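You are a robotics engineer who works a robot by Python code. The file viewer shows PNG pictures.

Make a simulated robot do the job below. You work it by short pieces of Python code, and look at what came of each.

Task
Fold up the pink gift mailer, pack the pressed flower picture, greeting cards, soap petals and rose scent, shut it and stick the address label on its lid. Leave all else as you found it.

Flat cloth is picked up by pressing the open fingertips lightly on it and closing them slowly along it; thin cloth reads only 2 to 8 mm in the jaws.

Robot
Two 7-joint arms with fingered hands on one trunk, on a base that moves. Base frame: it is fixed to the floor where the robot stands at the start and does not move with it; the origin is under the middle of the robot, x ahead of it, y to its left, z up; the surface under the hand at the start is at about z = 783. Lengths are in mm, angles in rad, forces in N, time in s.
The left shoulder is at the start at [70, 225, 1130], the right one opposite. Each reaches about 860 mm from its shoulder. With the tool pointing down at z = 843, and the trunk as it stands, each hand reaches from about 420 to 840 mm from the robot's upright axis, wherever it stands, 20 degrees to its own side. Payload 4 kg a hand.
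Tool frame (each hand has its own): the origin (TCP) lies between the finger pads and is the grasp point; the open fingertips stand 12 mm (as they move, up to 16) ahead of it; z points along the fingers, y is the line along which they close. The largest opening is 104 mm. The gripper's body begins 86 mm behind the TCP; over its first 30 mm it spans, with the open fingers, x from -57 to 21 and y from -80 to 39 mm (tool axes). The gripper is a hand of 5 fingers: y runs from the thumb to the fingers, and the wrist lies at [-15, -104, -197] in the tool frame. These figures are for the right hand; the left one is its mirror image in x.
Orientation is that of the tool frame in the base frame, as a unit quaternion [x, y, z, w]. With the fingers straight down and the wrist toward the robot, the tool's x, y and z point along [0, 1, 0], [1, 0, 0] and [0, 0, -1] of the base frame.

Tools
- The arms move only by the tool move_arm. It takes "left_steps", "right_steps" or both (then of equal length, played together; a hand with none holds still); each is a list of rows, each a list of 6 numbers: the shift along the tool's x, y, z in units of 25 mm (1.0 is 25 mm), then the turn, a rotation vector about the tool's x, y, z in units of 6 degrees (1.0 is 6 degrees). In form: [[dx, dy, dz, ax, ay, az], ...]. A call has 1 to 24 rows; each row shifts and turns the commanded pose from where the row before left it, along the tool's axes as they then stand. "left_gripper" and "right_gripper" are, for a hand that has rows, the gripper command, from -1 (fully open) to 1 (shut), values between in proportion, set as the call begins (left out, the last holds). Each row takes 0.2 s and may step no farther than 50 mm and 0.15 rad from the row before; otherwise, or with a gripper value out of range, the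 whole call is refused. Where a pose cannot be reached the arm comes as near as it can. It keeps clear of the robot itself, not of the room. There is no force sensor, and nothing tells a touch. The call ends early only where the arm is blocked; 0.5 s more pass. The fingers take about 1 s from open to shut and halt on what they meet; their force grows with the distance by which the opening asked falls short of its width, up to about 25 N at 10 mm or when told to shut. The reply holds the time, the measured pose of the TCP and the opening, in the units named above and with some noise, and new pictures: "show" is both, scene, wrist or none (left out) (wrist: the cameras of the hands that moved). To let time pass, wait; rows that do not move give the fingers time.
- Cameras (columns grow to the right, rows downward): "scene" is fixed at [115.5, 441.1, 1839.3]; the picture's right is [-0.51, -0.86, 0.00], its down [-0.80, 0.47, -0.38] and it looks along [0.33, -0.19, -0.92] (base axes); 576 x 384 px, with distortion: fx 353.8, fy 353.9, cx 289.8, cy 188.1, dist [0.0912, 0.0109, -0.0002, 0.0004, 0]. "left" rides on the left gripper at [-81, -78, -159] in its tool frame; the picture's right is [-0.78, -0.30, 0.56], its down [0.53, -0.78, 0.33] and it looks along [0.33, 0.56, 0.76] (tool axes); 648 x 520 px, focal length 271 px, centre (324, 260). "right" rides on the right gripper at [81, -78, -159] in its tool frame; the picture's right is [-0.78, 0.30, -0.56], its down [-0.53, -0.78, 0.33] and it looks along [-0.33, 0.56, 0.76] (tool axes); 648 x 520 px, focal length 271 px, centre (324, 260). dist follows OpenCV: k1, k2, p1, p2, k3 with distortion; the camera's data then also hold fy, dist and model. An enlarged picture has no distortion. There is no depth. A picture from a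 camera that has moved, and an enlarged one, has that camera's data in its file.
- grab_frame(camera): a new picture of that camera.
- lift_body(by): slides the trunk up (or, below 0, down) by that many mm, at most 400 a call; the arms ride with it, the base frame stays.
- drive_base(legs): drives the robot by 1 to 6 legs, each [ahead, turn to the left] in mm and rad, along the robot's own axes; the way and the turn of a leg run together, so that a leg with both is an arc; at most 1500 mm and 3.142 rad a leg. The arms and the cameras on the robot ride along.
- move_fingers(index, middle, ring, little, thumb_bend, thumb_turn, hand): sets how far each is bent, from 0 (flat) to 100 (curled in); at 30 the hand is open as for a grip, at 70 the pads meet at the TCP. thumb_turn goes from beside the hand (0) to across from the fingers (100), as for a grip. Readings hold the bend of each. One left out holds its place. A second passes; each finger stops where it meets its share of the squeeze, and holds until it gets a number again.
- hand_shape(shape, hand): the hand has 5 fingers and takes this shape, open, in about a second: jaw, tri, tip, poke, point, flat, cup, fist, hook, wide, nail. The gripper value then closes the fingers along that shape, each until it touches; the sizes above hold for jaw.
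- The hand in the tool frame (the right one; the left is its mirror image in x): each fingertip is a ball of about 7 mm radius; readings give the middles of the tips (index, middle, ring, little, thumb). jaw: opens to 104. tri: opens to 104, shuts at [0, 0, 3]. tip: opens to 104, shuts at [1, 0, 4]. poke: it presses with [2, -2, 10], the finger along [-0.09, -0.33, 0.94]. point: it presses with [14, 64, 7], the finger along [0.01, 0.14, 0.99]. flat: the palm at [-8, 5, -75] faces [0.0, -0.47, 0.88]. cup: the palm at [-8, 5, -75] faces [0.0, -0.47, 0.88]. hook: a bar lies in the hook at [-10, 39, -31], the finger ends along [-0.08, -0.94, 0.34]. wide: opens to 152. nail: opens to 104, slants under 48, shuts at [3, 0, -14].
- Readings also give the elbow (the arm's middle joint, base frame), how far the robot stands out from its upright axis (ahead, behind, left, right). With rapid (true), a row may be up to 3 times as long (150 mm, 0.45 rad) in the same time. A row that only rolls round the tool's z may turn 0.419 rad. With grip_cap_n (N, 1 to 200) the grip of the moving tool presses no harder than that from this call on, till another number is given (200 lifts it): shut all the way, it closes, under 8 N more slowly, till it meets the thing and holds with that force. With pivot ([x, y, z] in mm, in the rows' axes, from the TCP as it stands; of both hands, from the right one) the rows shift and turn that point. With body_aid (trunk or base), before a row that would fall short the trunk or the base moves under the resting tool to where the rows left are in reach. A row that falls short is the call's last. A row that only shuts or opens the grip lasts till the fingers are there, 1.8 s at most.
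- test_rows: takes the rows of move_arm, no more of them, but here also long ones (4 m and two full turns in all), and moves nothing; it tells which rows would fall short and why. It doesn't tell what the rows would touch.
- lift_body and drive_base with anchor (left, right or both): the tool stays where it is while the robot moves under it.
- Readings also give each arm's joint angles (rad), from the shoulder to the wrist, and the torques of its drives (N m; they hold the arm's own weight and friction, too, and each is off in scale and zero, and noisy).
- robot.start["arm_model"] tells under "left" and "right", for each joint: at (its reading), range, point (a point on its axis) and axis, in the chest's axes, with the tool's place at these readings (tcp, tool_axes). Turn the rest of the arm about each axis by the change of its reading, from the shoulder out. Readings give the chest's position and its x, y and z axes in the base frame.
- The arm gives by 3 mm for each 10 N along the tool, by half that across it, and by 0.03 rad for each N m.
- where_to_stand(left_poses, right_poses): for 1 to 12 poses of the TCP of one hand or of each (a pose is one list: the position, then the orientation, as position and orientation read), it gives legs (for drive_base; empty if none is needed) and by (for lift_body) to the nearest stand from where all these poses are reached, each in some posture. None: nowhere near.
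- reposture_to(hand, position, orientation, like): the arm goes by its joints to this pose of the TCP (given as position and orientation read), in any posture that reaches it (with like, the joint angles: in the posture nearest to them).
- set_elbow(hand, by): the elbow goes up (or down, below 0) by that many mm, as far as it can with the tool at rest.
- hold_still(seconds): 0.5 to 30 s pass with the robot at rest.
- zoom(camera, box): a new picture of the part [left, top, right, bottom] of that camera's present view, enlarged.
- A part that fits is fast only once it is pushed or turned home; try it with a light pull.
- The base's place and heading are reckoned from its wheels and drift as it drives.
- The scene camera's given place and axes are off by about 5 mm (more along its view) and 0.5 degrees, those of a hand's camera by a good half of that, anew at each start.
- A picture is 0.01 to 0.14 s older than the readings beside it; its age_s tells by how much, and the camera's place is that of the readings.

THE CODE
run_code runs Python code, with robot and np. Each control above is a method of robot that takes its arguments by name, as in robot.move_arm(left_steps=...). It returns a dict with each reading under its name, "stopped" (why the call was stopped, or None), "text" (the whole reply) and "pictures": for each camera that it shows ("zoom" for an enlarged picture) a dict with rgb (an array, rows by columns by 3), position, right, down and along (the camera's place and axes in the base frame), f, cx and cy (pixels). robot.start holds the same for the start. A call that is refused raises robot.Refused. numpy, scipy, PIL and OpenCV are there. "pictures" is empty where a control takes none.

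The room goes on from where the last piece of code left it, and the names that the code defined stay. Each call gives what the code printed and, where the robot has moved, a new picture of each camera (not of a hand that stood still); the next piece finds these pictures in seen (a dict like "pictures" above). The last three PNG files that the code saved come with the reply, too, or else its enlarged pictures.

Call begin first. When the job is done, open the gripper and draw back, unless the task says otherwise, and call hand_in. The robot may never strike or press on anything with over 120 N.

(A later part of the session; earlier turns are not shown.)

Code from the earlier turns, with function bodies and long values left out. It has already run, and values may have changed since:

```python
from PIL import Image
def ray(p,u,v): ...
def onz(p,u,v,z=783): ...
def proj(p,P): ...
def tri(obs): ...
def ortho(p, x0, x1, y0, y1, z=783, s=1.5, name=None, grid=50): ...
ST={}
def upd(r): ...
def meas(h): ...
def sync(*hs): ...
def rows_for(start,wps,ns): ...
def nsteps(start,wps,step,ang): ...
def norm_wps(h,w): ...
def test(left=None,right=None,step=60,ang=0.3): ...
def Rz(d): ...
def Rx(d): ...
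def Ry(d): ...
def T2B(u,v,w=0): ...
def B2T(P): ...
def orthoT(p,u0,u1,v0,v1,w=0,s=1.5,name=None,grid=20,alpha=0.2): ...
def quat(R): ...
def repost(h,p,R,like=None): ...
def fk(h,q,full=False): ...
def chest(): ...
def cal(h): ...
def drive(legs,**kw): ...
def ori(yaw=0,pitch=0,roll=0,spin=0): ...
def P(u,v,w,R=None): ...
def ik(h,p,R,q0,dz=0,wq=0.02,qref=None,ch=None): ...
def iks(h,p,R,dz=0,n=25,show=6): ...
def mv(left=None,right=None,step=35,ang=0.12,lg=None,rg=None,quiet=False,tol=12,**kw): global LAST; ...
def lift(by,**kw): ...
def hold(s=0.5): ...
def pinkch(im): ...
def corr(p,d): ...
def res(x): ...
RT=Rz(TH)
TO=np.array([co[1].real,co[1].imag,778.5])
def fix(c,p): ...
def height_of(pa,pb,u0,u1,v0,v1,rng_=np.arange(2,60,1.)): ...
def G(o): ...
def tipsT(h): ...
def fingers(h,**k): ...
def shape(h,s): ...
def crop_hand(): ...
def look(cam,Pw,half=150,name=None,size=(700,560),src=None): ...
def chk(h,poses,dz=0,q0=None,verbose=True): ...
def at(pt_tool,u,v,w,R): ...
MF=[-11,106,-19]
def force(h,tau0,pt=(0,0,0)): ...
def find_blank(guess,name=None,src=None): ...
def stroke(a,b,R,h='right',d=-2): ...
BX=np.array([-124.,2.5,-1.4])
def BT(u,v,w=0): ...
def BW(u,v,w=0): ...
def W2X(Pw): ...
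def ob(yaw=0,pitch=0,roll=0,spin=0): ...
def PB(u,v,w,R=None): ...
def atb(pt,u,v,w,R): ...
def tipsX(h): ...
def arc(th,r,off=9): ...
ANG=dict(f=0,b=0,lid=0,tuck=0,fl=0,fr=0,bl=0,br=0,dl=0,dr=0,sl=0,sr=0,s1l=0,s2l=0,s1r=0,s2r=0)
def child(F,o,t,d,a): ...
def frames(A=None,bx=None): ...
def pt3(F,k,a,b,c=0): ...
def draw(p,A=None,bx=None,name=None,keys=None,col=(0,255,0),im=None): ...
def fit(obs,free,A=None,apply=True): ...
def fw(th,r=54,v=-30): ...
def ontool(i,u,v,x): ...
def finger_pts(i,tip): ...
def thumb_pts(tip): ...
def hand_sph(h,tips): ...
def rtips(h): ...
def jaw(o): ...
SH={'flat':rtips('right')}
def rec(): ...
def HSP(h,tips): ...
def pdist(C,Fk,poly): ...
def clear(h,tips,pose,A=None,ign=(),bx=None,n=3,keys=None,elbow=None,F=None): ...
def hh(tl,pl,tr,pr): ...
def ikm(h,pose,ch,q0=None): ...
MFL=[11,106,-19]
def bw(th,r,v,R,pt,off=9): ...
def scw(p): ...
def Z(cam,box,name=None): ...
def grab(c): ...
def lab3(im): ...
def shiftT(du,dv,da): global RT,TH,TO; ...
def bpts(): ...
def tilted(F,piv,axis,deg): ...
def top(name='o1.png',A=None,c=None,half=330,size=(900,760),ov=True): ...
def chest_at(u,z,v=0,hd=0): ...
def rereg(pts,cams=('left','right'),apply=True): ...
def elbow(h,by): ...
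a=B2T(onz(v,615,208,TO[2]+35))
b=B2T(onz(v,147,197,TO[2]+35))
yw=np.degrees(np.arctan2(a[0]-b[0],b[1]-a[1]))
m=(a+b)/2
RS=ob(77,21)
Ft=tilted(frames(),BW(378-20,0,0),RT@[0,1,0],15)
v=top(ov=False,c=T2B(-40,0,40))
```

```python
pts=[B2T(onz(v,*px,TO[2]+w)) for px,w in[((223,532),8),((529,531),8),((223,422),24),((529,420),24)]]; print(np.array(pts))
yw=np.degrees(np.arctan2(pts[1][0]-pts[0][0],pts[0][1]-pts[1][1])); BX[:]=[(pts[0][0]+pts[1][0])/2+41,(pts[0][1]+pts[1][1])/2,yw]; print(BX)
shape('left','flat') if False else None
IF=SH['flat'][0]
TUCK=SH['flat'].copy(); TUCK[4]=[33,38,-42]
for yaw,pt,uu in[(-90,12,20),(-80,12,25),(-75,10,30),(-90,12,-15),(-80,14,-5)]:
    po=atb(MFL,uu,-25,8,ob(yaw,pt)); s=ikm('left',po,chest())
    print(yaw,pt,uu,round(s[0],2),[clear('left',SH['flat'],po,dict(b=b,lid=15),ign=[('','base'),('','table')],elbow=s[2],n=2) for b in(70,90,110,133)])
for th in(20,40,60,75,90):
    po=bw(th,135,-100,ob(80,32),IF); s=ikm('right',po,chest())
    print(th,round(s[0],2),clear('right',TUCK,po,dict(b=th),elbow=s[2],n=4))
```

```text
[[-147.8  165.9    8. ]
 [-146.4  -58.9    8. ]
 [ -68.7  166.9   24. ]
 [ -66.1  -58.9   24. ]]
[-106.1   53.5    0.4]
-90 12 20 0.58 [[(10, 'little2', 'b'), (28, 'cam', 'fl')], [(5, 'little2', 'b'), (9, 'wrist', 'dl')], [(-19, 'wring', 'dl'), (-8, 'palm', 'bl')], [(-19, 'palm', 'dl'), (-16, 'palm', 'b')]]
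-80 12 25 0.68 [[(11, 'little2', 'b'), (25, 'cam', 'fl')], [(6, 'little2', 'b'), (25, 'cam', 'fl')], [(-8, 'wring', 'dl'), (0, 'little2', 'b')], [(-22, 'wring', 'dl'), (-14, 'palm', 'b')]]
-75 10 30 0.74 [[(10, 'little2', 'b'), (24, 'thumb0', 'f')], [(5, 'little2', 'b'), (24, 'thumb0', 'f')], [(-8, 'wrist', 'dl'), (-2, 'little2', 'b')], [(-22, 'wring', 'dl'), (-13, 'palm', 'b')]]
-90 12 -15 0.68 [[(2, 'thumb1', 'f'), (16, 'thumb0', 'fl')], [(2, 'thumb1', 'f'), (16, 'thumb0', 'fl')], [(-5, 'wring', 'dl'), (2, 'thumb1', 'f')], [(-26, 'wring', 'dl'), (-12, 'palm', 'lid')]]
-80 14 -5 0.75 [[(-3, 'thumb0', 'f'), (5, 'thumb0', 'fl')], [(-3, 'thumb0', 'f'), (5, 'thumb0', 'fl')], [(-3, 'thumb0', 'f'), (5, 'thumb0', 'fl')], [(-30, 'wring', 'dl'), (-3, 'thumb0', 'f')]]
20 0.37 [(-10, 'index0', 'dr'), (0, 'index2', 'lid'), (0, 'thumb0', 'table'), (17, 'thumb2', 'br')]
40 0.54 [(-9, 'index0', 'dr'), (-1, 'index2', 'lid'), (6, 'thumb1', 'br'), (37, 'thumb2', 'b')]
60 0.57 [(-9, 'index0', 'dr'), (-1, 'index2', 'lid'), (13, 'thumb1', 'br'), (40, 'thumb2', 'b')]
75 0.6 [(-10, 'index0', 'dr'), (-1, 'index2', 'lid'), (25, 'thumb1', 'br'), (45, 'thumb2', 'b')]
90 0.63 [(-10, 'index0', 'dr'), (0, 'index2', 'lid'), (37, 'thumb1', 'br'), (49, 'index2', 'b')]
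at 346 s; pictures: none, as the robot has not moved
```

```python
RH=ob(-78,11)
mv(left=P(-170,150,150,ob(-40,11)),quiet=True); shape('left','flat'); 
fingers('right',thumb_bend=100,thumb_turn=50)
mv(left=[atb(MFL,15,-15,110,RH),atb(MFL,20,-25,42,RH)]); hold(); sync(); print(tipsX('left'),ST['right_fingertips'])
tl0=np.array(ST['left_joint torques'])
mv(left=atb(MFL,20,-25,-3,RH),step=5); print(tipsX('left'),force('left',tl0,MFL))
mv(right=[bw(30,138,-100,ob(78,32),IF),bw(45,138,-100,ob(82,32),IF)],step=8); print(tipsX('right'),tipsX('left')[:,2],force('left',tl0,MFL))
v=top(A=dict(b=45),c=T2B(-40,30,40))
```

```text
left T [-115.9  123.3    6. ] err [ 2.3 -1.1  2.9] ang 0.2 open 0.1 q [0.9, 0.56, -1.47, 1.55, 1.69, -0.68, -0.98]
[[ -3.3 -19.3  47.3]
 [ 21.7 -25.9  44.3]
 [ 41.3  -8.8  43. ]
 [ 58.   15.3  56.2]
 [-39.8  16.   63. ]] [[11.2, 93.2, -20.3], [-10.8, 106.4, -20.3], [-32.5, 96.7, -23.7], [-55.3, 77.5, -36.3], [37.7, 40.7, -49.3]]
left T [-119.2  122.7  -38.2] err [-1.  -1.7  3.7] ang 1.6 open 0.1 q [0.8, 0.51, -1.43, 1.43, 1.75, -0.66, -1.16]
[[ -5.7 -21.1   7.8]
 [ 19.1 -27.8   8.4]
 [ 38.9 -12.6   8.8]
 [ 54.8  16.2  14.3]
 [-43.1  16.8  20.1]] [-1.1 -0.4 -8.3]
right T [  76.2 -118.2   22.3] err [-2.4 -2.4  1.7] ang 0.3 open 52.3 q [0.61, 0.8, -0.83, 0.93, 2.42, -1.09, -1.83]
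[[ 180.9 -103.8   88.1]
 [ 202.6  -95.4   95.7]
 [ 222.7 -108.3   93.5]
 [ 242.2 -134.1   94.1]
 [ 138.2 -155.2   87.9]] [ 7.9  8.8  9.7 17.3 23. ] [  0.1  -0.7 -11.4]
at 357 s; pictures: scene, right, left, o1.png
```

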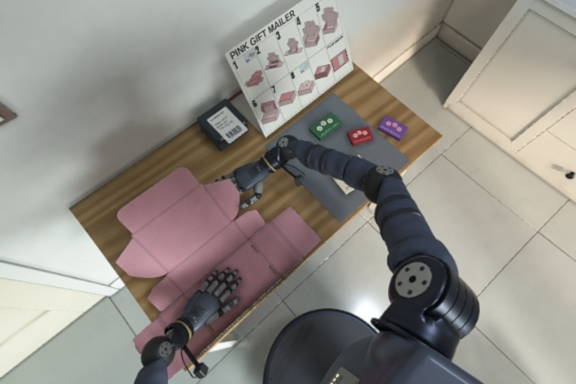

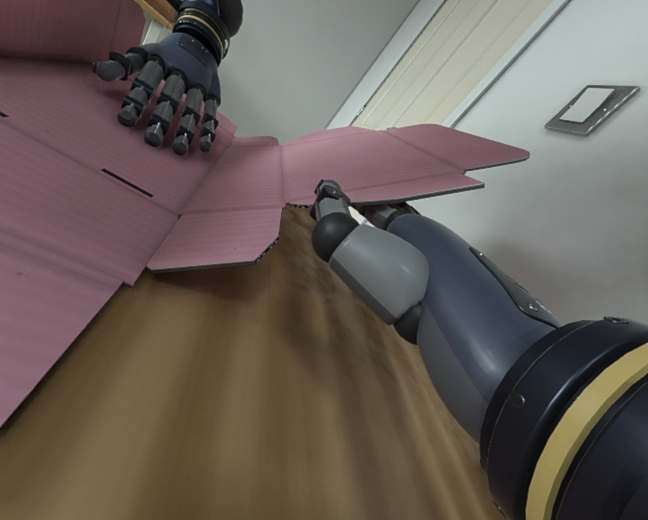

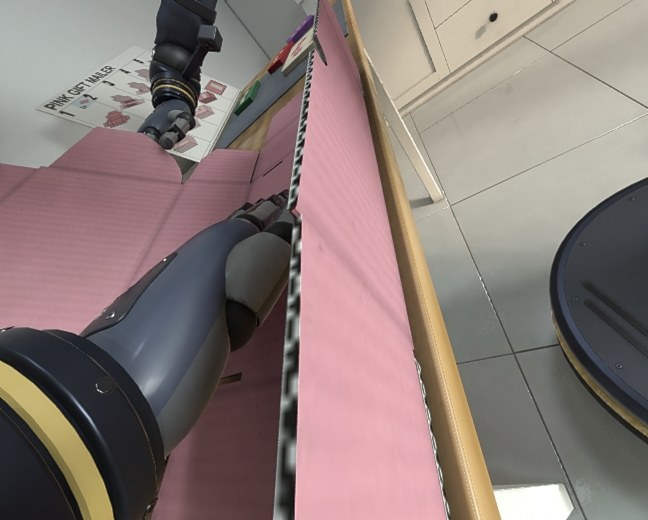

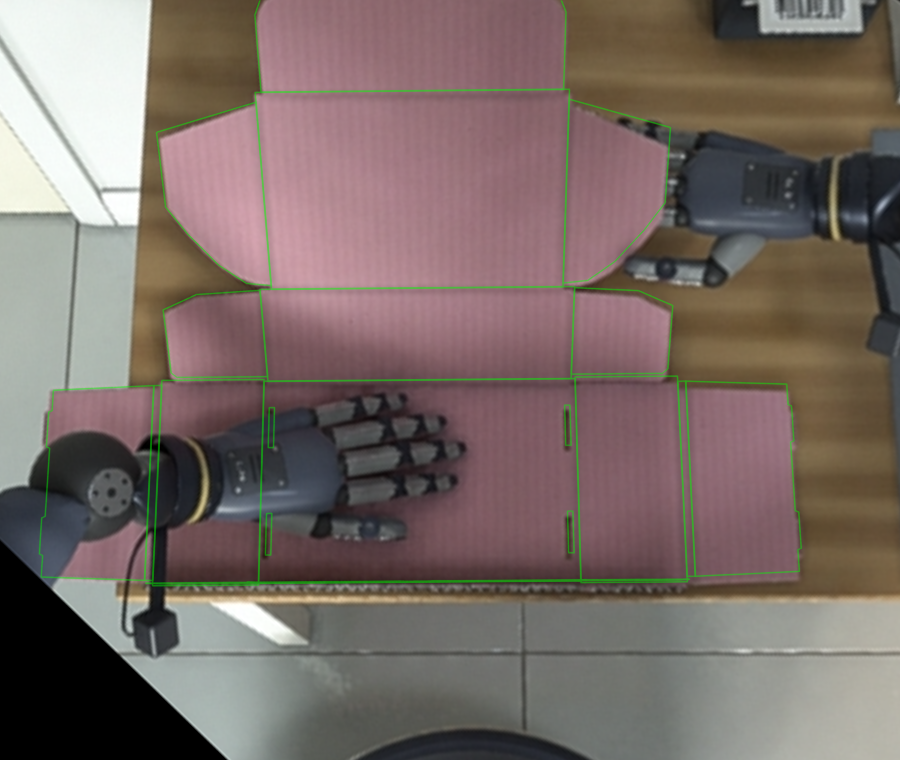

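```python
mv(right=[bw(60,136,-95,ob(86,32),IF),bw(75,132,-95,ob(89,32),IF),bw(90,128,-92,ob(92,32),IF)],step=8); print(tipsX('right'),tipsX('left')[:,2],force('left',tl0,MFL))
v=top(A=dict(b=88),c=T2B(-40,30,40))
pr=grab('right'); draw(pr,dict(b=88),name='z1.png')
```

```text
right T [  -5.8 -109.4   58. ] err [-1.6 -2.6  0.6] ang 0.2 open 53.0 q [0.47, 0.97, -0.8, 1.32, 2.42, -1.08, -1.76]
[[  88.1  -94.5  127.8]
 [ 107.5  -83.9  131.8]
 [ 129.6  -93.1  129.4]
 [ 153.1 -115.3  129.8]
 [  54.3 -153.8  123.9]] [ 9.9  8.7 10.6 17.8 23. ] [ -0.2  -0.4 -10.5]
at 360 s; pictures: scene, right, o1.png, z1.png
```

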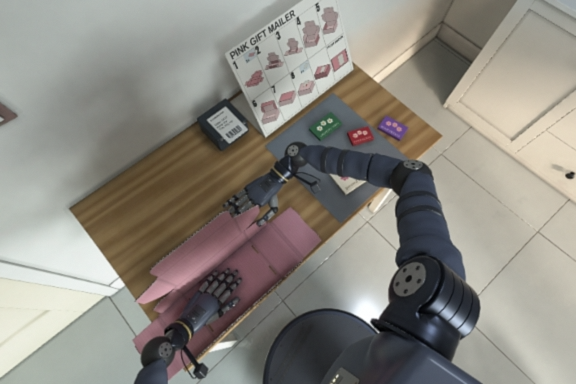

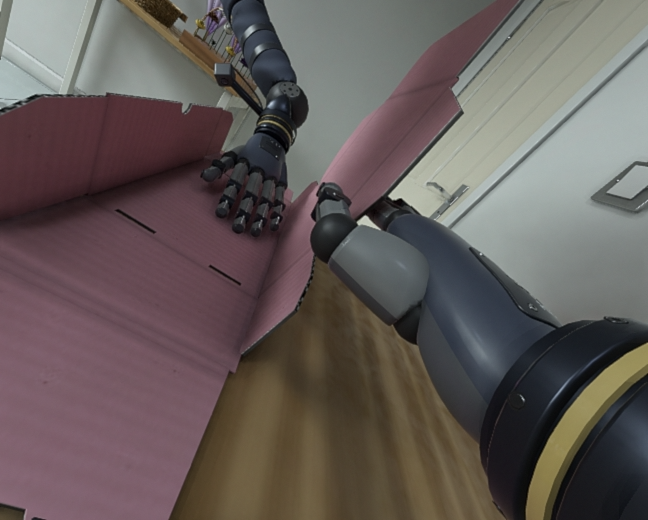

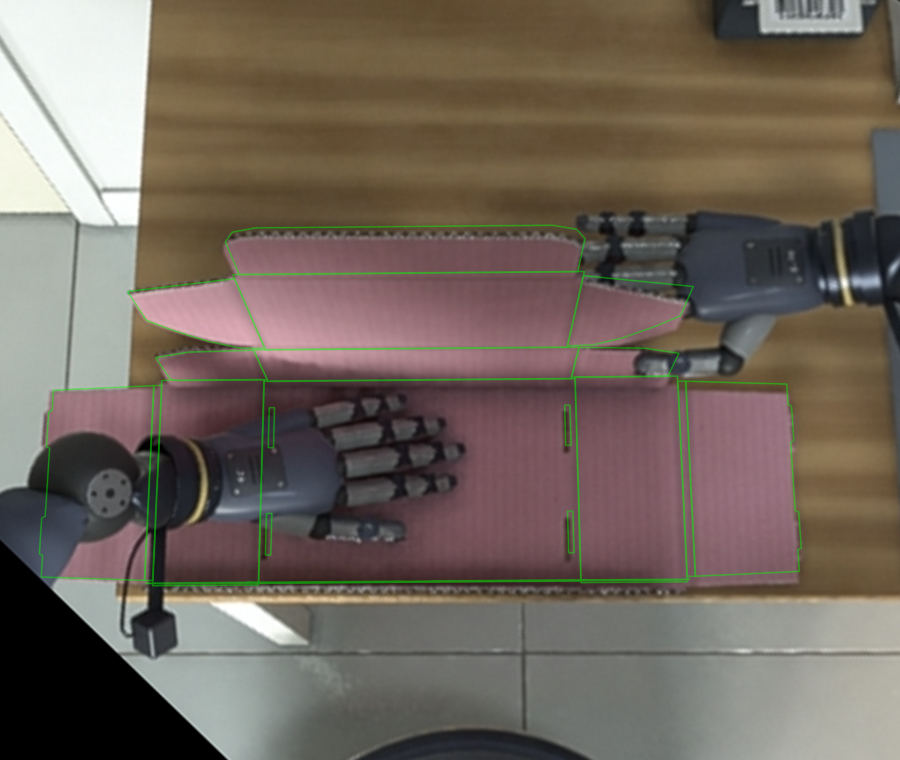

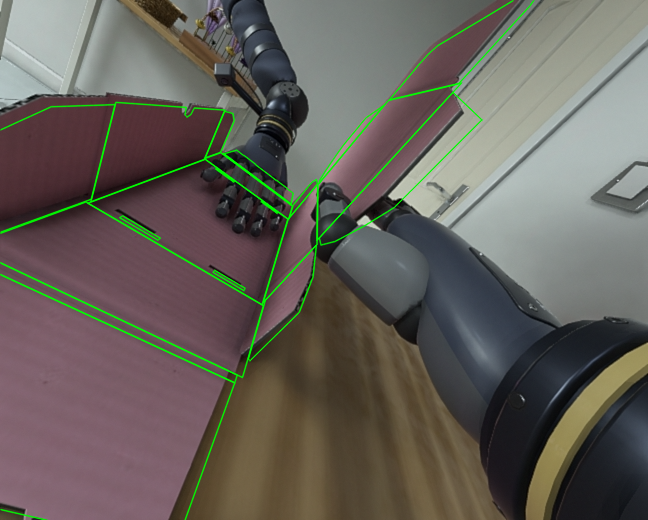

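```python
fit([(v,272,428,'base',40.5,112),(v,268,535,'base',-40.5,112),(v,568,429,'base',40.5,-112),(v,571,535,'base',-40.5,-112),(v,786,390,'s2r',76.5,71),(v,799,580,'s2r',76.5,-71)],['U','V','Y'])
res_=[]
for yaw in(-95,-85,-75):
  for pt in(14,19):
    for uu in(-15,-5,5):
      for vv in(20,45,70):
        po=atb(MFL,uu,vv,6,ob(yaw,pt))
        c=min(clear('left',SH['flat'],po,dict(b=b,lid=3),keys=['f','fl','b','bl','lid','dl','tuck'],ign=[('','table')],n=1)[0] for b in(125,138))
        res_.append((c,yaw,pt,uu,vv))
res_.sort(key=lambda r:-r[0][0])
for r in res_[:8]: print(r)
for th in(105,120,135):
    po=bw(th,125,-92,ob(92,32),IF); s=ikm('right',po,chest())
    print(th,round(s[0],2),clear('right',rtips('right'),po,dict(b=th),elbow=s[2],n=4))
```

```text
{'U': -108.3, 'V': 53.3, 'Y': -0.3} res [-0.3  0.2 -0.3 -0.1  0.3  0.1 -1.   1.   1.9  0.5 -0.5 -1.7]
((-2, 'little0', 'bl'), -85, 19, -5, 20)
((-2, 'little0', 'bl'), -85, 19, -5, 45)
((-2, 'little0', 'bl'), -85, 19, -5, 70)
((-2, 'little0', 'bl'), -75, 14, 5, 45)
((-2, 'little0', 'bl'), -75, 14, 5, 70)
((-3, 'thumb0', 'f'), -75, 19, 5, 20)
((-3, 'thumb0', 'fl'), -75, 19, 5, 45)
((-3, 'thumb0', 'fl'), -75, 19, 5, 70)
105 0.48 [(4, 'index1', 'dr'), (4, 'index2', 'lid'), (37, 'index2', 'b'), (40, 'index1', 'br')]
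120 0.51 [(3, 'index2', 'lid'), (4, 'index1', 'dr'), (36, 'index2', 'b'), (39, 'index1', 'br')]
135 0.54 [(2, 'index2', 'lid'), (3, 'index1', 'dr'), (33, 'middle2', 'b'), (35, 'middle1', 'br')]
at 360 s; pictures: none, as the robot has not moved
```

```python
RQ=ob(90,32)
def bp(th,r=126): return bw(th,r,-92,RQ,IF,off=7)
mv(right=[bp(75),bp(60,132),bp(42,138)],step=10); hold(1)
pr=grab('right'); im1=draw(pr,dict(b=52))
RH=ob(-77,14)
mv(left=atb(MFL,20,-25,25,ob(-78,11)),step=10,quiet=True); mv(left=atb(MFL,-2,50,25,RH),step=20,quiet=True); hold(); tl0=np.array(ST['left_joint torques'])
mv(left=atb(MFL,-2,50,-4,RH),step=5); print(tipsX('left'),force('left',tl0,MFL))
mv(right=[bp(60,132),bp(75),bp(90),bp(105),bp(120)],step=8); print(tipsX('right')[0],tipsX('left')[:,2],force('left',tl0,MFL))
pr=grab('right'); Image.fromarray(np.hstack([im1,draw(pr,dict(b=120))])).save('z1.png')
```

```text
right T [  85.8 -111.3   17.3] err [-1.8 -2.3  0.8] ang 0.5 open 54.7 q [0.75, 0.66, -0.84, 0.64, 2.35, -1.33, -1.92]
left T [-142.   196.3  -44.5] err [ 0.4 -0.4  3.6] ang 1.9 open 0.0 q [0.7, 0.68, -1.32, 1.44, 1.96, -0.74, -1.45]
[[-25.2  55.    7.8]
 [ -1.7  49.2   7. ]
 [ 17.7  64.4   7.7]
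 [ 33.1  93.8  11.7]
 [-64.9  93.3  16.3]] [-0.1 -2.8 -9.2]
right T [ -79.1 -111.7   42.1] err [-2.5 -3.5  0.1] ang 0.2 open 52.1 q [0.21, 1.12, -0.75, 1.6, 2.52, -0.85, -1.86]
[ 21.2 -95.8 110.9] [ 9.8  8.6  8.3 16.2 20.5] [ -0.6   0.5 -13. ]
at 375 s; pictures: scene, right, left, z1.png
```

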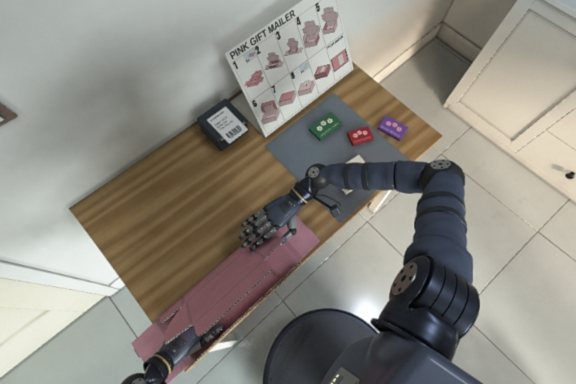

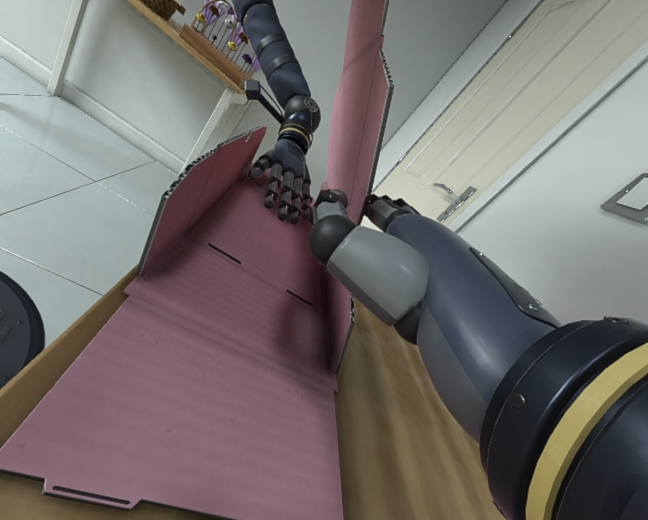

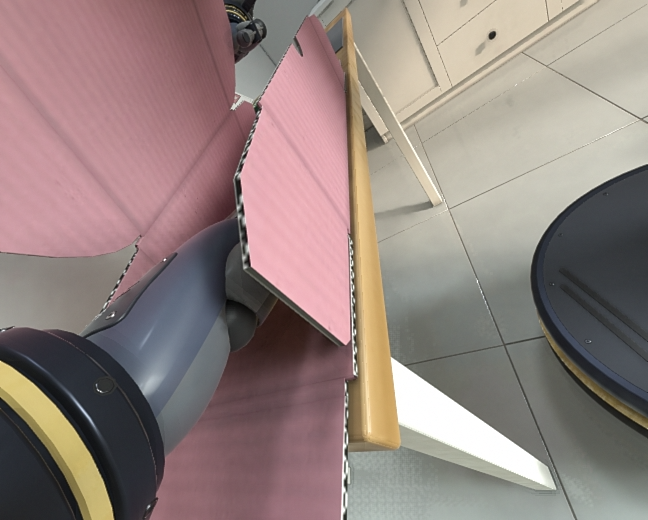

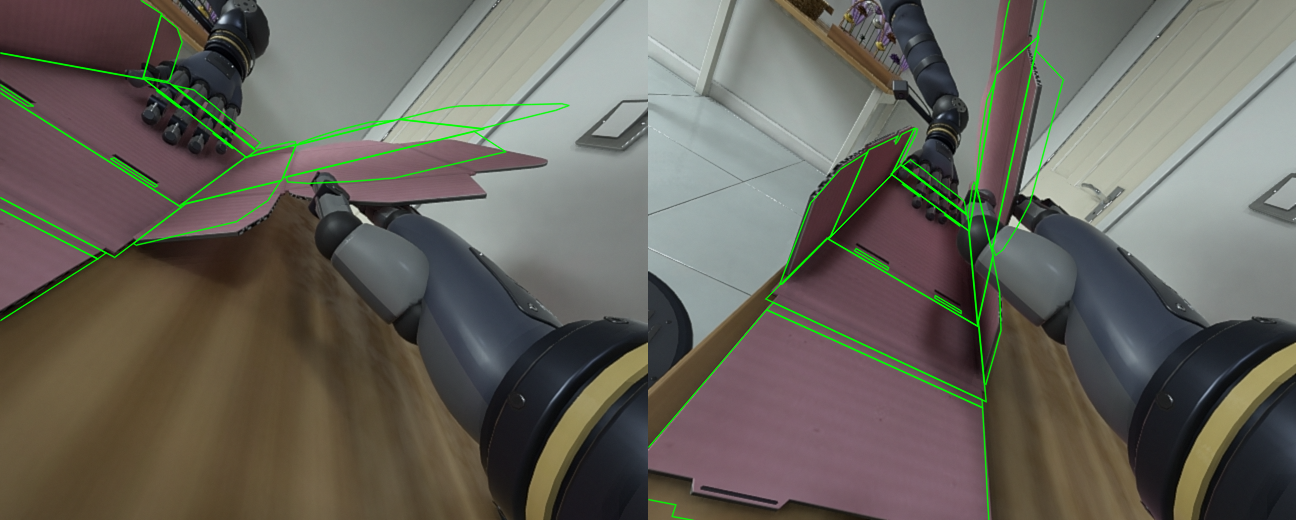

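```python
mv(right=[bp(128),bp(135)],step=6); hold(1); print(tipsX('right')[0],tipsX('left')[:,2],force('left',tl0,MFL))
pr=grab('right'); im1=draw(pr,dict(b=133)); pr133=pr
mv(right=[bp(120),bp(105),bp(90),bp(75),bp(68)],step=10); hold(1)
pr=grab('right'); Image.fromarray(np.hstack([im1,draw(pr,dict(b=86))])).save('z1.png')
v=top(A=dict(b=86),c=T2B(-60,50,60),half=260)
```

```text
right T [-105.7 -110.5   23.7] err [-1.9 -2.5  0.3] ang 0.3 open 52.2 q [0.11, 1.11, -0.73, 1.63, 2.54, -0.81, -1.93]
[ -5.3 -95.7  93.3] [10.   8.8 10.4 15.7 20. ] [ -1.1   0.5 -12.2]
right T [  32.7 -110.4   43.6] err [-1.2 -1.6  0. ] ang 0.3 open 51.4 q [0.54, 0.87, -0.78, 1.13, 2.38, -1.13, -1.78]
at 383 s; pictures: scene, right, z1.png, o1.png
```

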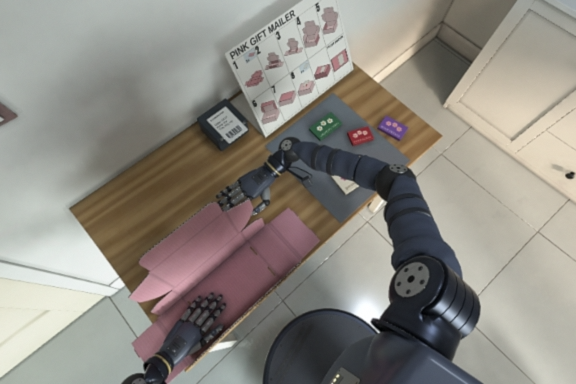

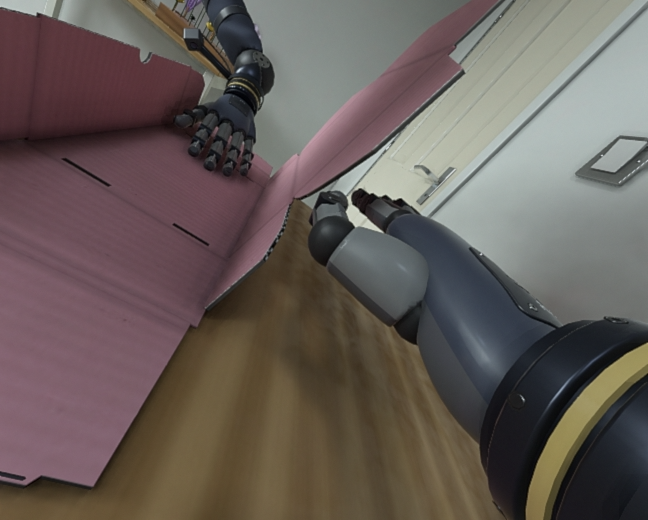

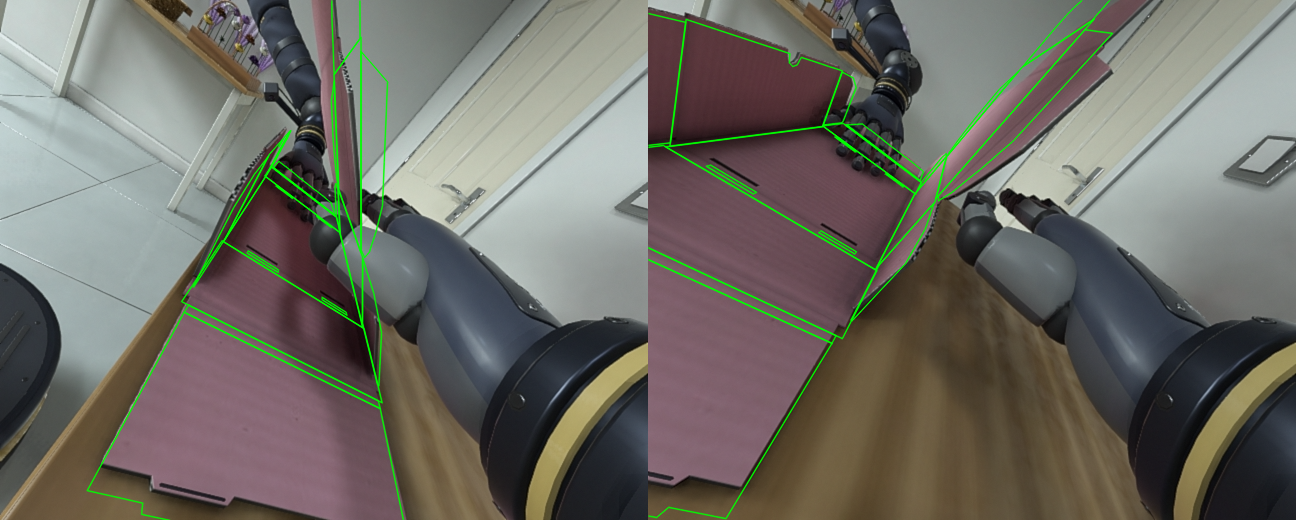

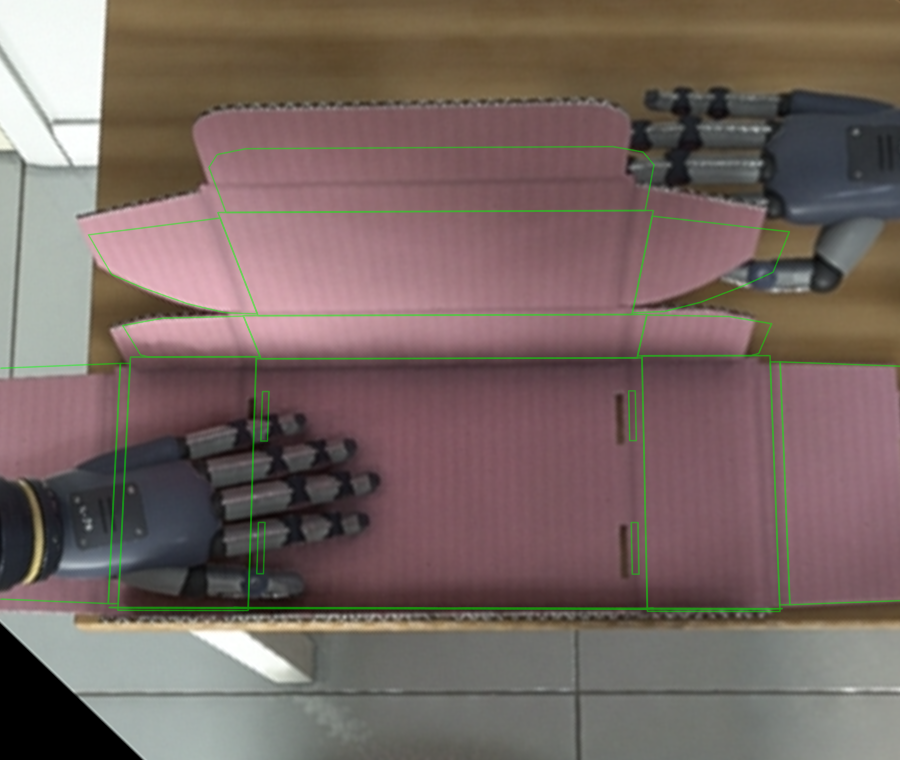

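```python
fit([(v,619,418,'base',40.5,-112),(v,624,551,'base',-40.5,-112),(v,201,185,'lid',150,107),(v,634,176,'lid',150,-107),(v,78,216,'dl',70.5,122),(v,111,327,'bl',73,62),(v,754,318,'br',73,62),(v,766,208,'dr',70.5,122),
     (pr,86,172,'base',-40.5,-112),(pr,191,234,'base',40.5,-112),(pr,293,199,'b',78.3,-115.5),(pr,449,55,'lid',150,-107),(pr,464,72,'dr',70.5,122),(pr,39,14,'f',77.5,-115.5)],['U','V','Y','b','lid','dr','f'],dict(b=83))
mv(right=[bp(90),bp(105),bp(120),bp(132)],step=10,quiet=True); mv(right=[bp(137),bp(141)],step=5); hold(1); print(tipsX('right')[0],tipsX('left')[:,2],force('left',tl0,MFL))
mv(right=[bp(120),bp(105),bp(90),bp(75),bp(70)],step=10); hold(1)
pr=grab('right'); draw(pr,dict(b=88),name='z1.png')
v=top(A=dict(b=88),c=T2B(-60,50,60),half=260)
```

```text
{'U': -113.3, 'V': 60.9, 'Y': 0.6, 'b': 80.4, 'lid': 0.1, 'dr': 2.2, 'f': 83.0} res [-0.5  2.5 -1.   2.3 -0.3 -0.7 -1.4 -0.1 -5.7 -1.8 -3.9  1.5  1.1 -0.9  2.7 -2.5 -0.1  2.3 -1.2  1.7 -1.8  3.3  5.1 -4.8  5.4 -4.8 -1.   1.6]
right T [-117.3 -102.4   15.1] err [-0.5 -1.8  1. ] ang 0.5 open 52.5 q [0.07, 1.09, -0.71, 1.65, 2.51, -0.79, -1.94]
[-12.5 -95.   85.4] [ 9.8  7.5 11.6 16.8 20.8] [ -0.2  -1.1 -14.4]
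right T [ 24.8 -99.5  44.9] err [-1.6 -0.3 -0.5] ang 0.4 open 58.7 q [0.53, 0.89, -0.8, 1.19, 2.39, -1.08, -1.77]
at 395 s; pictures: scene, right, left, z1.png, o1.png
```

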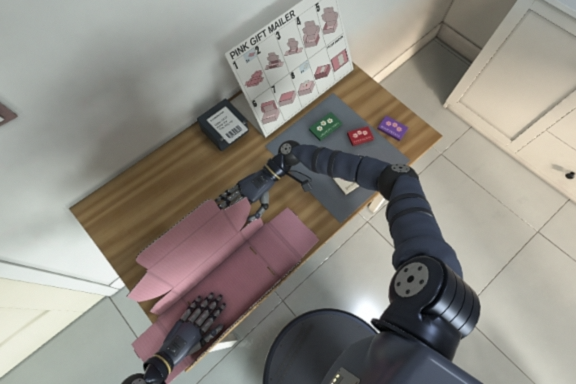

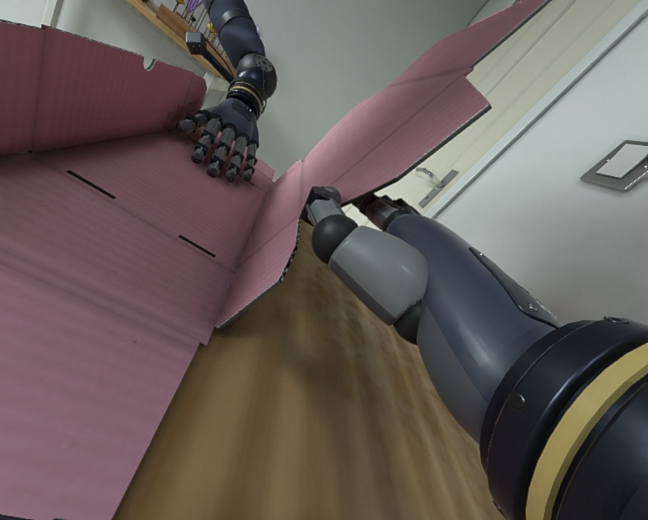

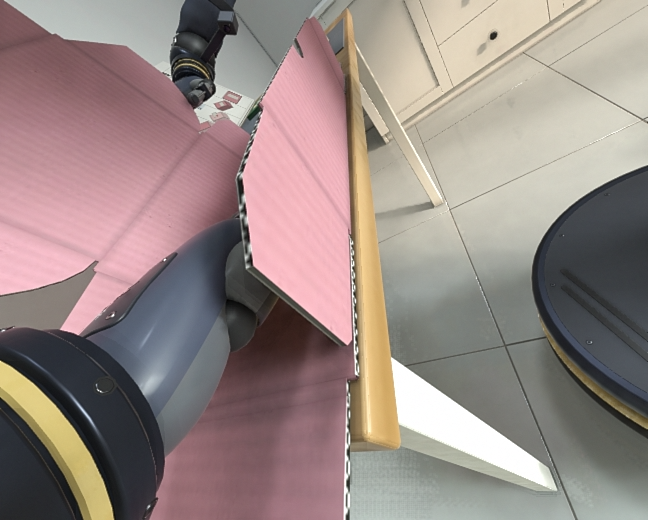

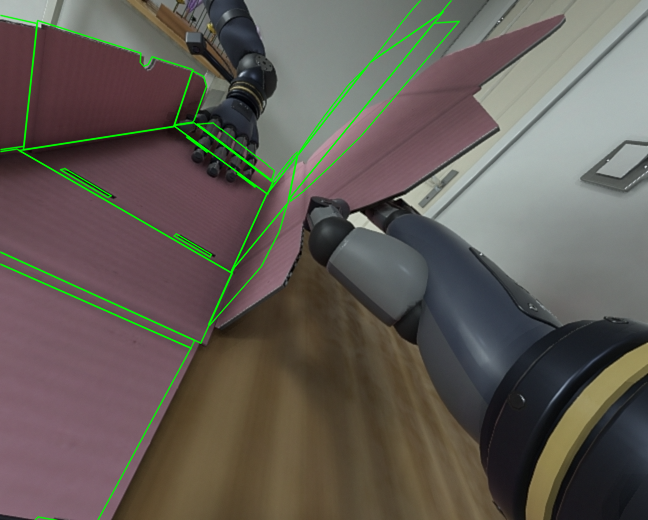

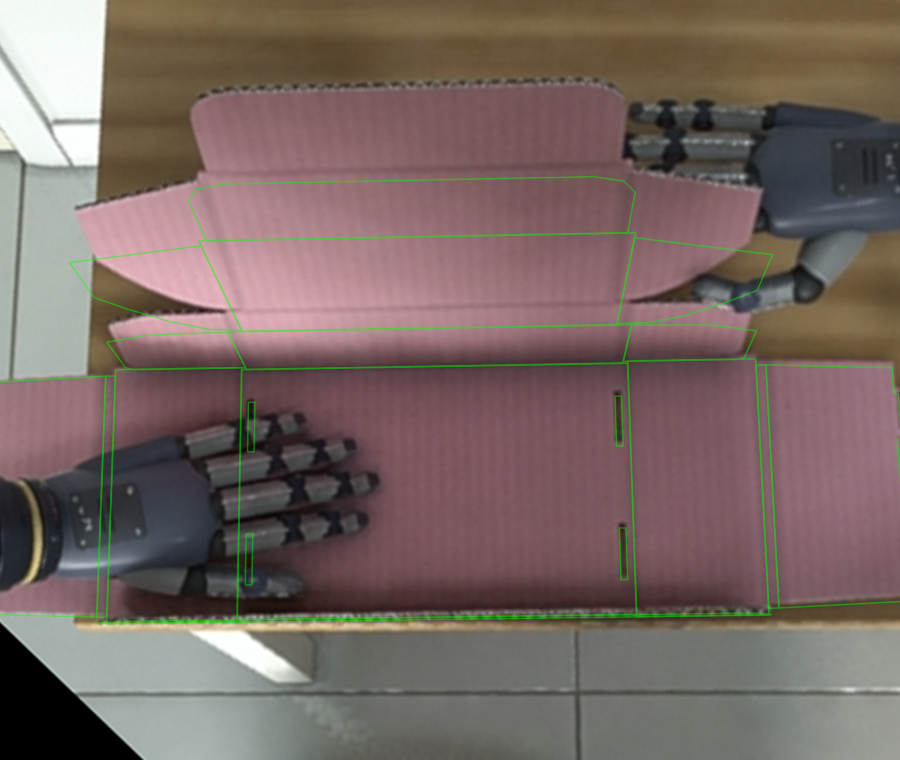

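```python
mv(right=bp(78),step=8,quiet=True)
mv(right=bw(78,126,-230,RQ,IF,off=7),step=15); hold(1.5)
pr=grab('right'); draw(pr,dict(b=86),name='z1.png')
v=top(A=dict(b=86),c=T2B(-60,50,60),half=260)
```

```text
right T [  10.1 -240.4   52.3] err [-1.1 -3.1  1.2] ang 0.6 open 50.7 q [0.44, 1.03, -0.7, 1.0, 2.5, -1.38, -1.94]
at 400 s; pictures: scene, right, left, z1.png, o1.png
```

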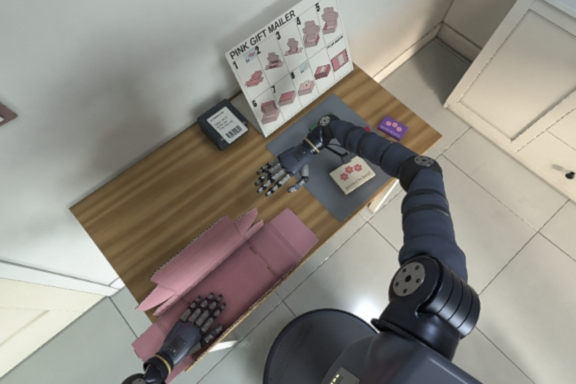

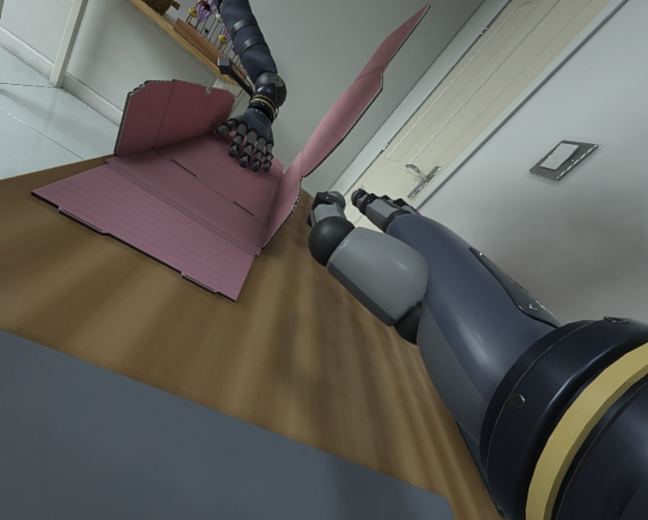

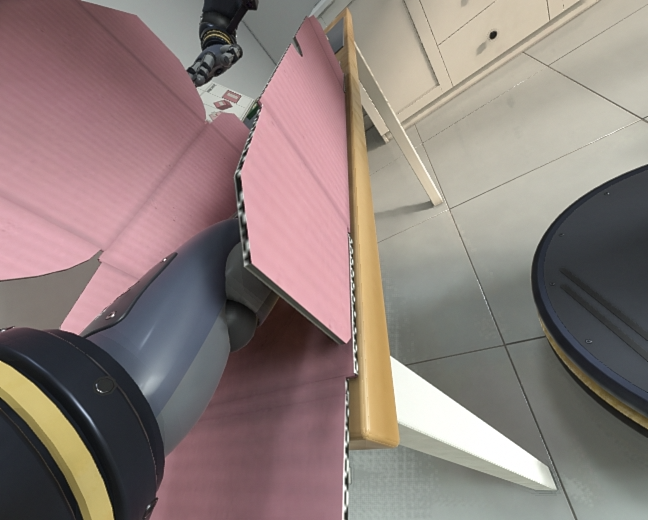

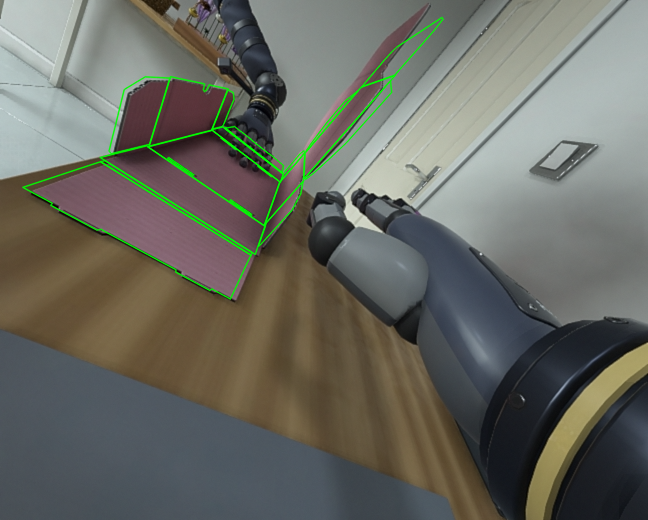

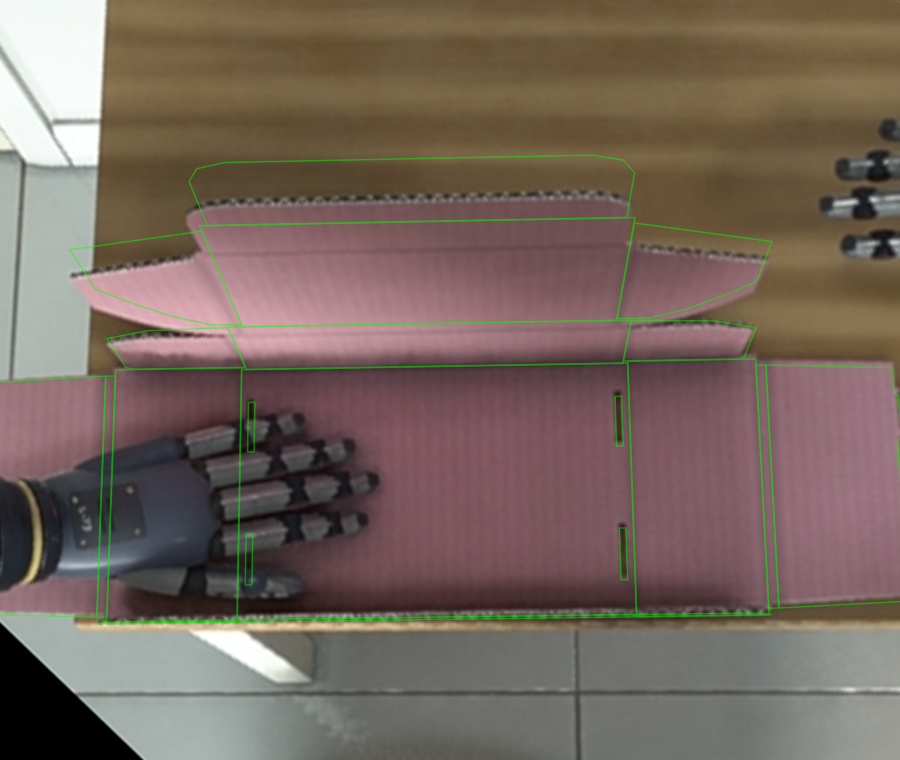

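```python
ANG.update(b=90,lid=0,dr=3,f=83); BX[:]=[-111.5,61,0.4]
PI=SH['point'][0]
def mir(h,p): p=np.array(p,float).copy(); p[0]*=(-1 if h=='left' else 1); return p
def earpt(k,ang,r=52,s=35,off=8.5):
    F=frames({k:ang}); return pt3(F,k,r,s,-off)
def atw(pt,W,R): return (W-R@np.array(pt,float),R)
def search(h,tips,pt,W,A,ign,yaws,pitches,rolls=(0,),top_=4,other=None,ikc=True,keys=None):
    out=[]; F=frames(A)
    for y in yaws:
        for p in pitches:
            for r in rolls:
                po=atw(pt,W,ob(y,p,r)); c=clear(h,tips,po,ign=ign,F=F,n=1,keys=keys)[0]
                if other is not None:
                    d=hh(tips,po,*other) if h=='left' else hh(*other,tips,po)
                    if d[0]-15<c[0]: c=(d[0]-15,d[1],d[2])
                out.append((c,y,p,r,po))
    out.sort(key=lambda o:-o[0][0]); res=[]
    for c,y,p,r,po in out:
        m=ikm(h,po,chest(),ST[h+'_joint angles'])[0] if ikc else 1
        if m>0.15: res.append((c,y,p,r,round(float(m),2)))
        if len(res)>=top_ or c[0]<-5: break
    return res
oth=(SH['flat'],meas('left'))
for a in(0,45,90,133):
    print('br',a,search('right',SH['point'],PI,earpt('br',a),{'br':a},[('index2','br'),('index1','br')],range(40,121,15),(20,35,50,65),(-30,0,30),other=oth,top_=5))
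```

```text
br 0 [((14, 'thumb2', 'br'), 85, 20, 30, 0.54), ((12, 'thumb1', 's1r'), 40, 35, -30, 0.56), ((12, 'thumb1', 's1r'), 55, 35, -30, 0.49), ((12, 'index0', 'br'), 115, 20, 0, 0.59), ((11, 'index0', 'br'), 40, 20, -30, 0.39)]
br 45 [((23, 'index0', 'br'), 115, 20, 0, 0.73), ((21, 'ring0', 'table'), 85, 20, 30, 0.7), ((21, 'ring0', 'table'), 100, 20, 30, 0.4), ((20, 'ring0', 's2r'), 70, 20, 30, 1.0), ((20, 'index0', 'br'), 100, 20, 0, 1.01)]
br 90 [((25, 'index0', 'br'), 100, 20, -30, 0.74), ((24, 'index0', 'br'), 85, 20, 0, 0.75), ((23, 'index0', 'br'), 70, 20, 0, 0.65), ((20, 'index0', 'br'), 55, 20, 0, 0.49), ((20, 'index0', 'br'), 85, 20, -30, 0.57)]
br 133 [((27, 'index0', 'br'), 70, 20, -30, 0.43), ((23, 'index0', 'br'), 55, 20, 0, 0.49), ((23, 'little0', 'dr'), 85, 20, -30, 0.56), ((22, 'thumb0', 'fr'), 40, 20, 0, 0.32), ((19, 'ring0', 'sr'), 40, 20, 30, 0.68)]
at 400 s; pictures: none, as the robot has not moved
```

```python
def pathchk(h,tips,items,ign,other=None,keys=None):
    q=np.array(ST[h+'_joint angles'])
    for po,A in items:
        q,e,m,el=ik(h,*po,q,qref=q)
        s=''
        if other is not None: s=hh(tips,po,*other) if h=='left' else hh(*other,tips,po)
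        print(A,'ik',round(e,1),round(m,2),clear(h,tips,po,A,ign=ign,elbow=el,n=2,keys=keys),s)
def earpose(h,k,a,**kw):
    s=1 if h=='right' else -1
    y=np.interp(a,[0,60,133],[100,90,78]) if k[0]=='b' else np.interp(a,[0,60,133],[50,60,75])
    return atw(mir(h,PI),earpt(k,a,**kw),ob(s*y,22))
its=[(atb(PI,110,-230,70,ob(95,22)),{'br':0}),(earpose('right','br',0,off=22),{'br':0})]+[(earpose('right','br',a),{'br':a}) for a in(0,30,60,90,115,135)]
pathchk('right',SH['point'],its,[('index2','br'),('index1','br')],oth)
its=[(earpose('right','fr',0,off=22),{'br':90})]+[(earpose('right','fr',a),{'br':90,'fr':a}) for a in(0,30,60,90,115,135)]
pathchk('right',SH['point'],its,[('index2','fr'),('index1','fr')],oth)
```

```text
{'br': 0} ik 0.0 0.57 [(63, 'index2', 'table'), (70, 'index2', 's2r')] (285, 'middle2', 'index2')
{'br': 0} ik 0.0 0.65 [(20, 'index0', 'br'), (29, 'index2', 'table')] (219, 'middle2', 'index2')
{'br': 0} ik 0.0 0.63 [(7, 'index0', 'br'), (27, 'index2', 'sr')] (213, 'middle2', 'index2')
{'br': 30} ik 0.0 0.57 [(16, 'index0', 'br'), (27, 'index2', 'sr')] (202, 'middle2', 'index2')
{'br': 60} ik 0.0 0.54 [(22, 'index0', 'br'), (27, 'index2', 'sr')] (182, 'middle2', 'index2')
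{'br': 90} ik 0.0 0.55 [(25, 'index0', 'br'), (27, 'index2', 'base')] (156, 'middle2', 'index2')
{'br': 115} ik 0.0 0.6 [(16, 'ring0', 'dr'), (23, 'index0', 'br')] (134, 'middle2', 'index2')
{'br': 135} ik 0.0 0.66 [(5, 'ring0', 'dr'), (19, 'index0', 'br')] (120, 'middle2', 'index2')
{'br': 90} ik 0.0 0.08 [(24, 'index0', 'fr'), (31, 'index2', 'table')] (216, 'index2', 'index2')
{'br': 90, 'fr': 0} ik 0.0 0.12 [(11, 'index0', 'fr'), (27, 'index2', 'sr')] (212, 'index2', 'index2')
{'br': 90, 'fr': 30} ik 0.0 0.24 [(18, 'index0', 'fr'), (29, 'index2', 'sr')] (204, 'index2', 'index2')
{'br': 90, 'fr': 60} ik 0.0 0.27 [(23, 'index0', 'fr'), (31, 'index2', 'sr')] (185, 'middle2', 'index2')
{'br': 90, 'fr': 90} ik 0.0 0.36 [(23, 'index0', 'fr'), (26, 'index2', 'br')] (159, 'middle2', 'index2')
{'br': 90, 'fr': 115} ik 0.0 0.5 [(21, 'index0', 'fr'), (28, 'index1', 'br')] (137, 'middle2', 'index2')
{'br': 90, 'fr': 135} ik 0.0 0.52 [(16, 'thumb2', 'fr'), (21, 'thumb2', 'f')] (123, 'index2', 'index2')
at 400 s; pictures: none, as the robot has not moved
```

```python
def earpose(h,k,a,s=30,**kw):
    sg=1 if h=='right' else -1
    y=np.interp(a,[0,60,133],[100,88,68]) if k[0]=='b' else np.interp(a,[0,60,133],[55,65,80])
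    return atw(mir(h,PI),earpt(k,a,s=s,**kw),ob(sg*y,22))
mv(right=atb(PI,110,-260,110,ob(92,25)),quiet=True); shape('right','point'); hold(1); sync('right'); print(ST['right_fingertips'])
mv(right=[atb(PI,105,-230,50,ob(98,22)),earpose('right','br',0,off=22)],step=20)
mv(right=[earpose('right','br',a) for a in(0,15,30,45,60,75,90)],step=7); print(tipsX('right')[0])
v=top(A=dict(br=90),c=BW(0,-40,50),half=200,size=(800,640))
```

```text
[[14.5, 62.9, 0.1], [-9.2, -6.9, -58.1], [-25.5, -10.1, -62.1], [-36.6, -10.0, -66.8], [17.0, 31.1, -27.2]]
right T [  10.1 -159.     7.1] err [-2.1  1.6  0.1] ang 0.1 open 0.0 q [0.61, 0.88, -0.87, 1.02, 2.23, -1.3, -1.86]
right T [ -80.9 -123.4    7.3] err [ 1.6 -1.   0.3] ang 0.5 open 0.0 q [0.16, 1.16, -0.8, 1.7, 2.35, -0.56, -1.66]
[  25.1 -124.9   29.2]
at 410 s; pictures: scene, right, o1.png
```

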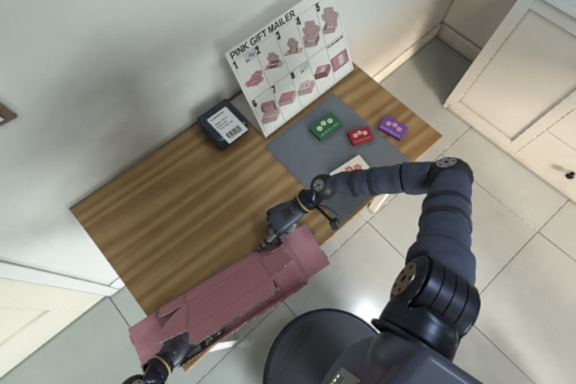

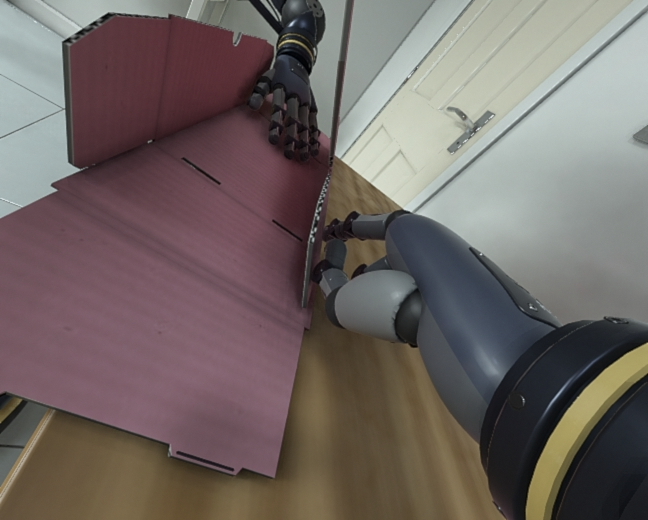

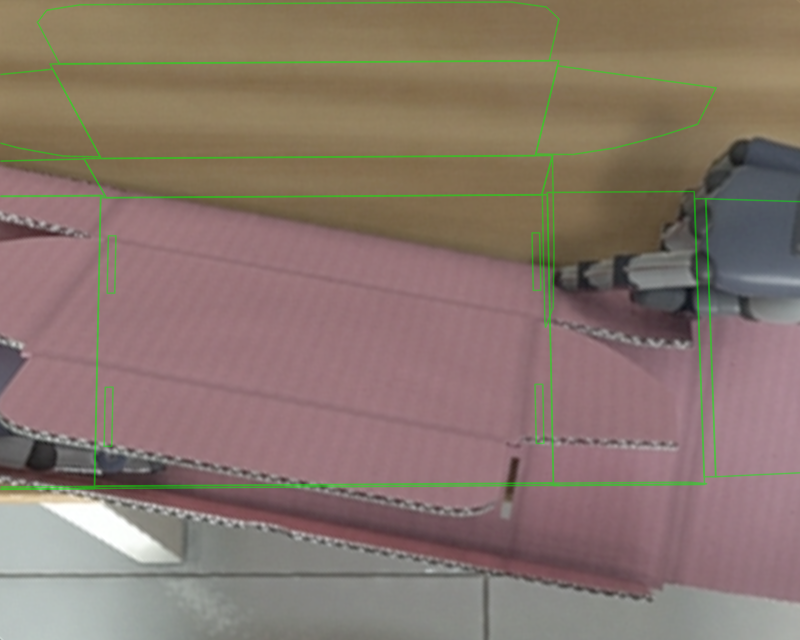

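```python
print(force('left',tl0,MFL),tipsX('left')[:,2])
mv(right=[atb(PI,45,-150,32,ob(88,22)),atb(PI,85,-185,35,ob(88,22)),atb(PI,100,-260,70,ob(85,22))],step=10); hold(1)
v=top(c=BW(0,-40,50),half=260,ov=False)
```

```text
[  4.   -2.7 -13.6] [ 8.3  7.3 10.6 15.8 19.3]
right T [  -0.9 -257.7   45.9] err [-0.1 -0.4 -0.1] ang 0.5 open 0.0 q [0.35, 1.16, -0.7, 1.21, 2.44, -1.16, -1.83]
at 415 s; pictures: scene, right, o1.png
```

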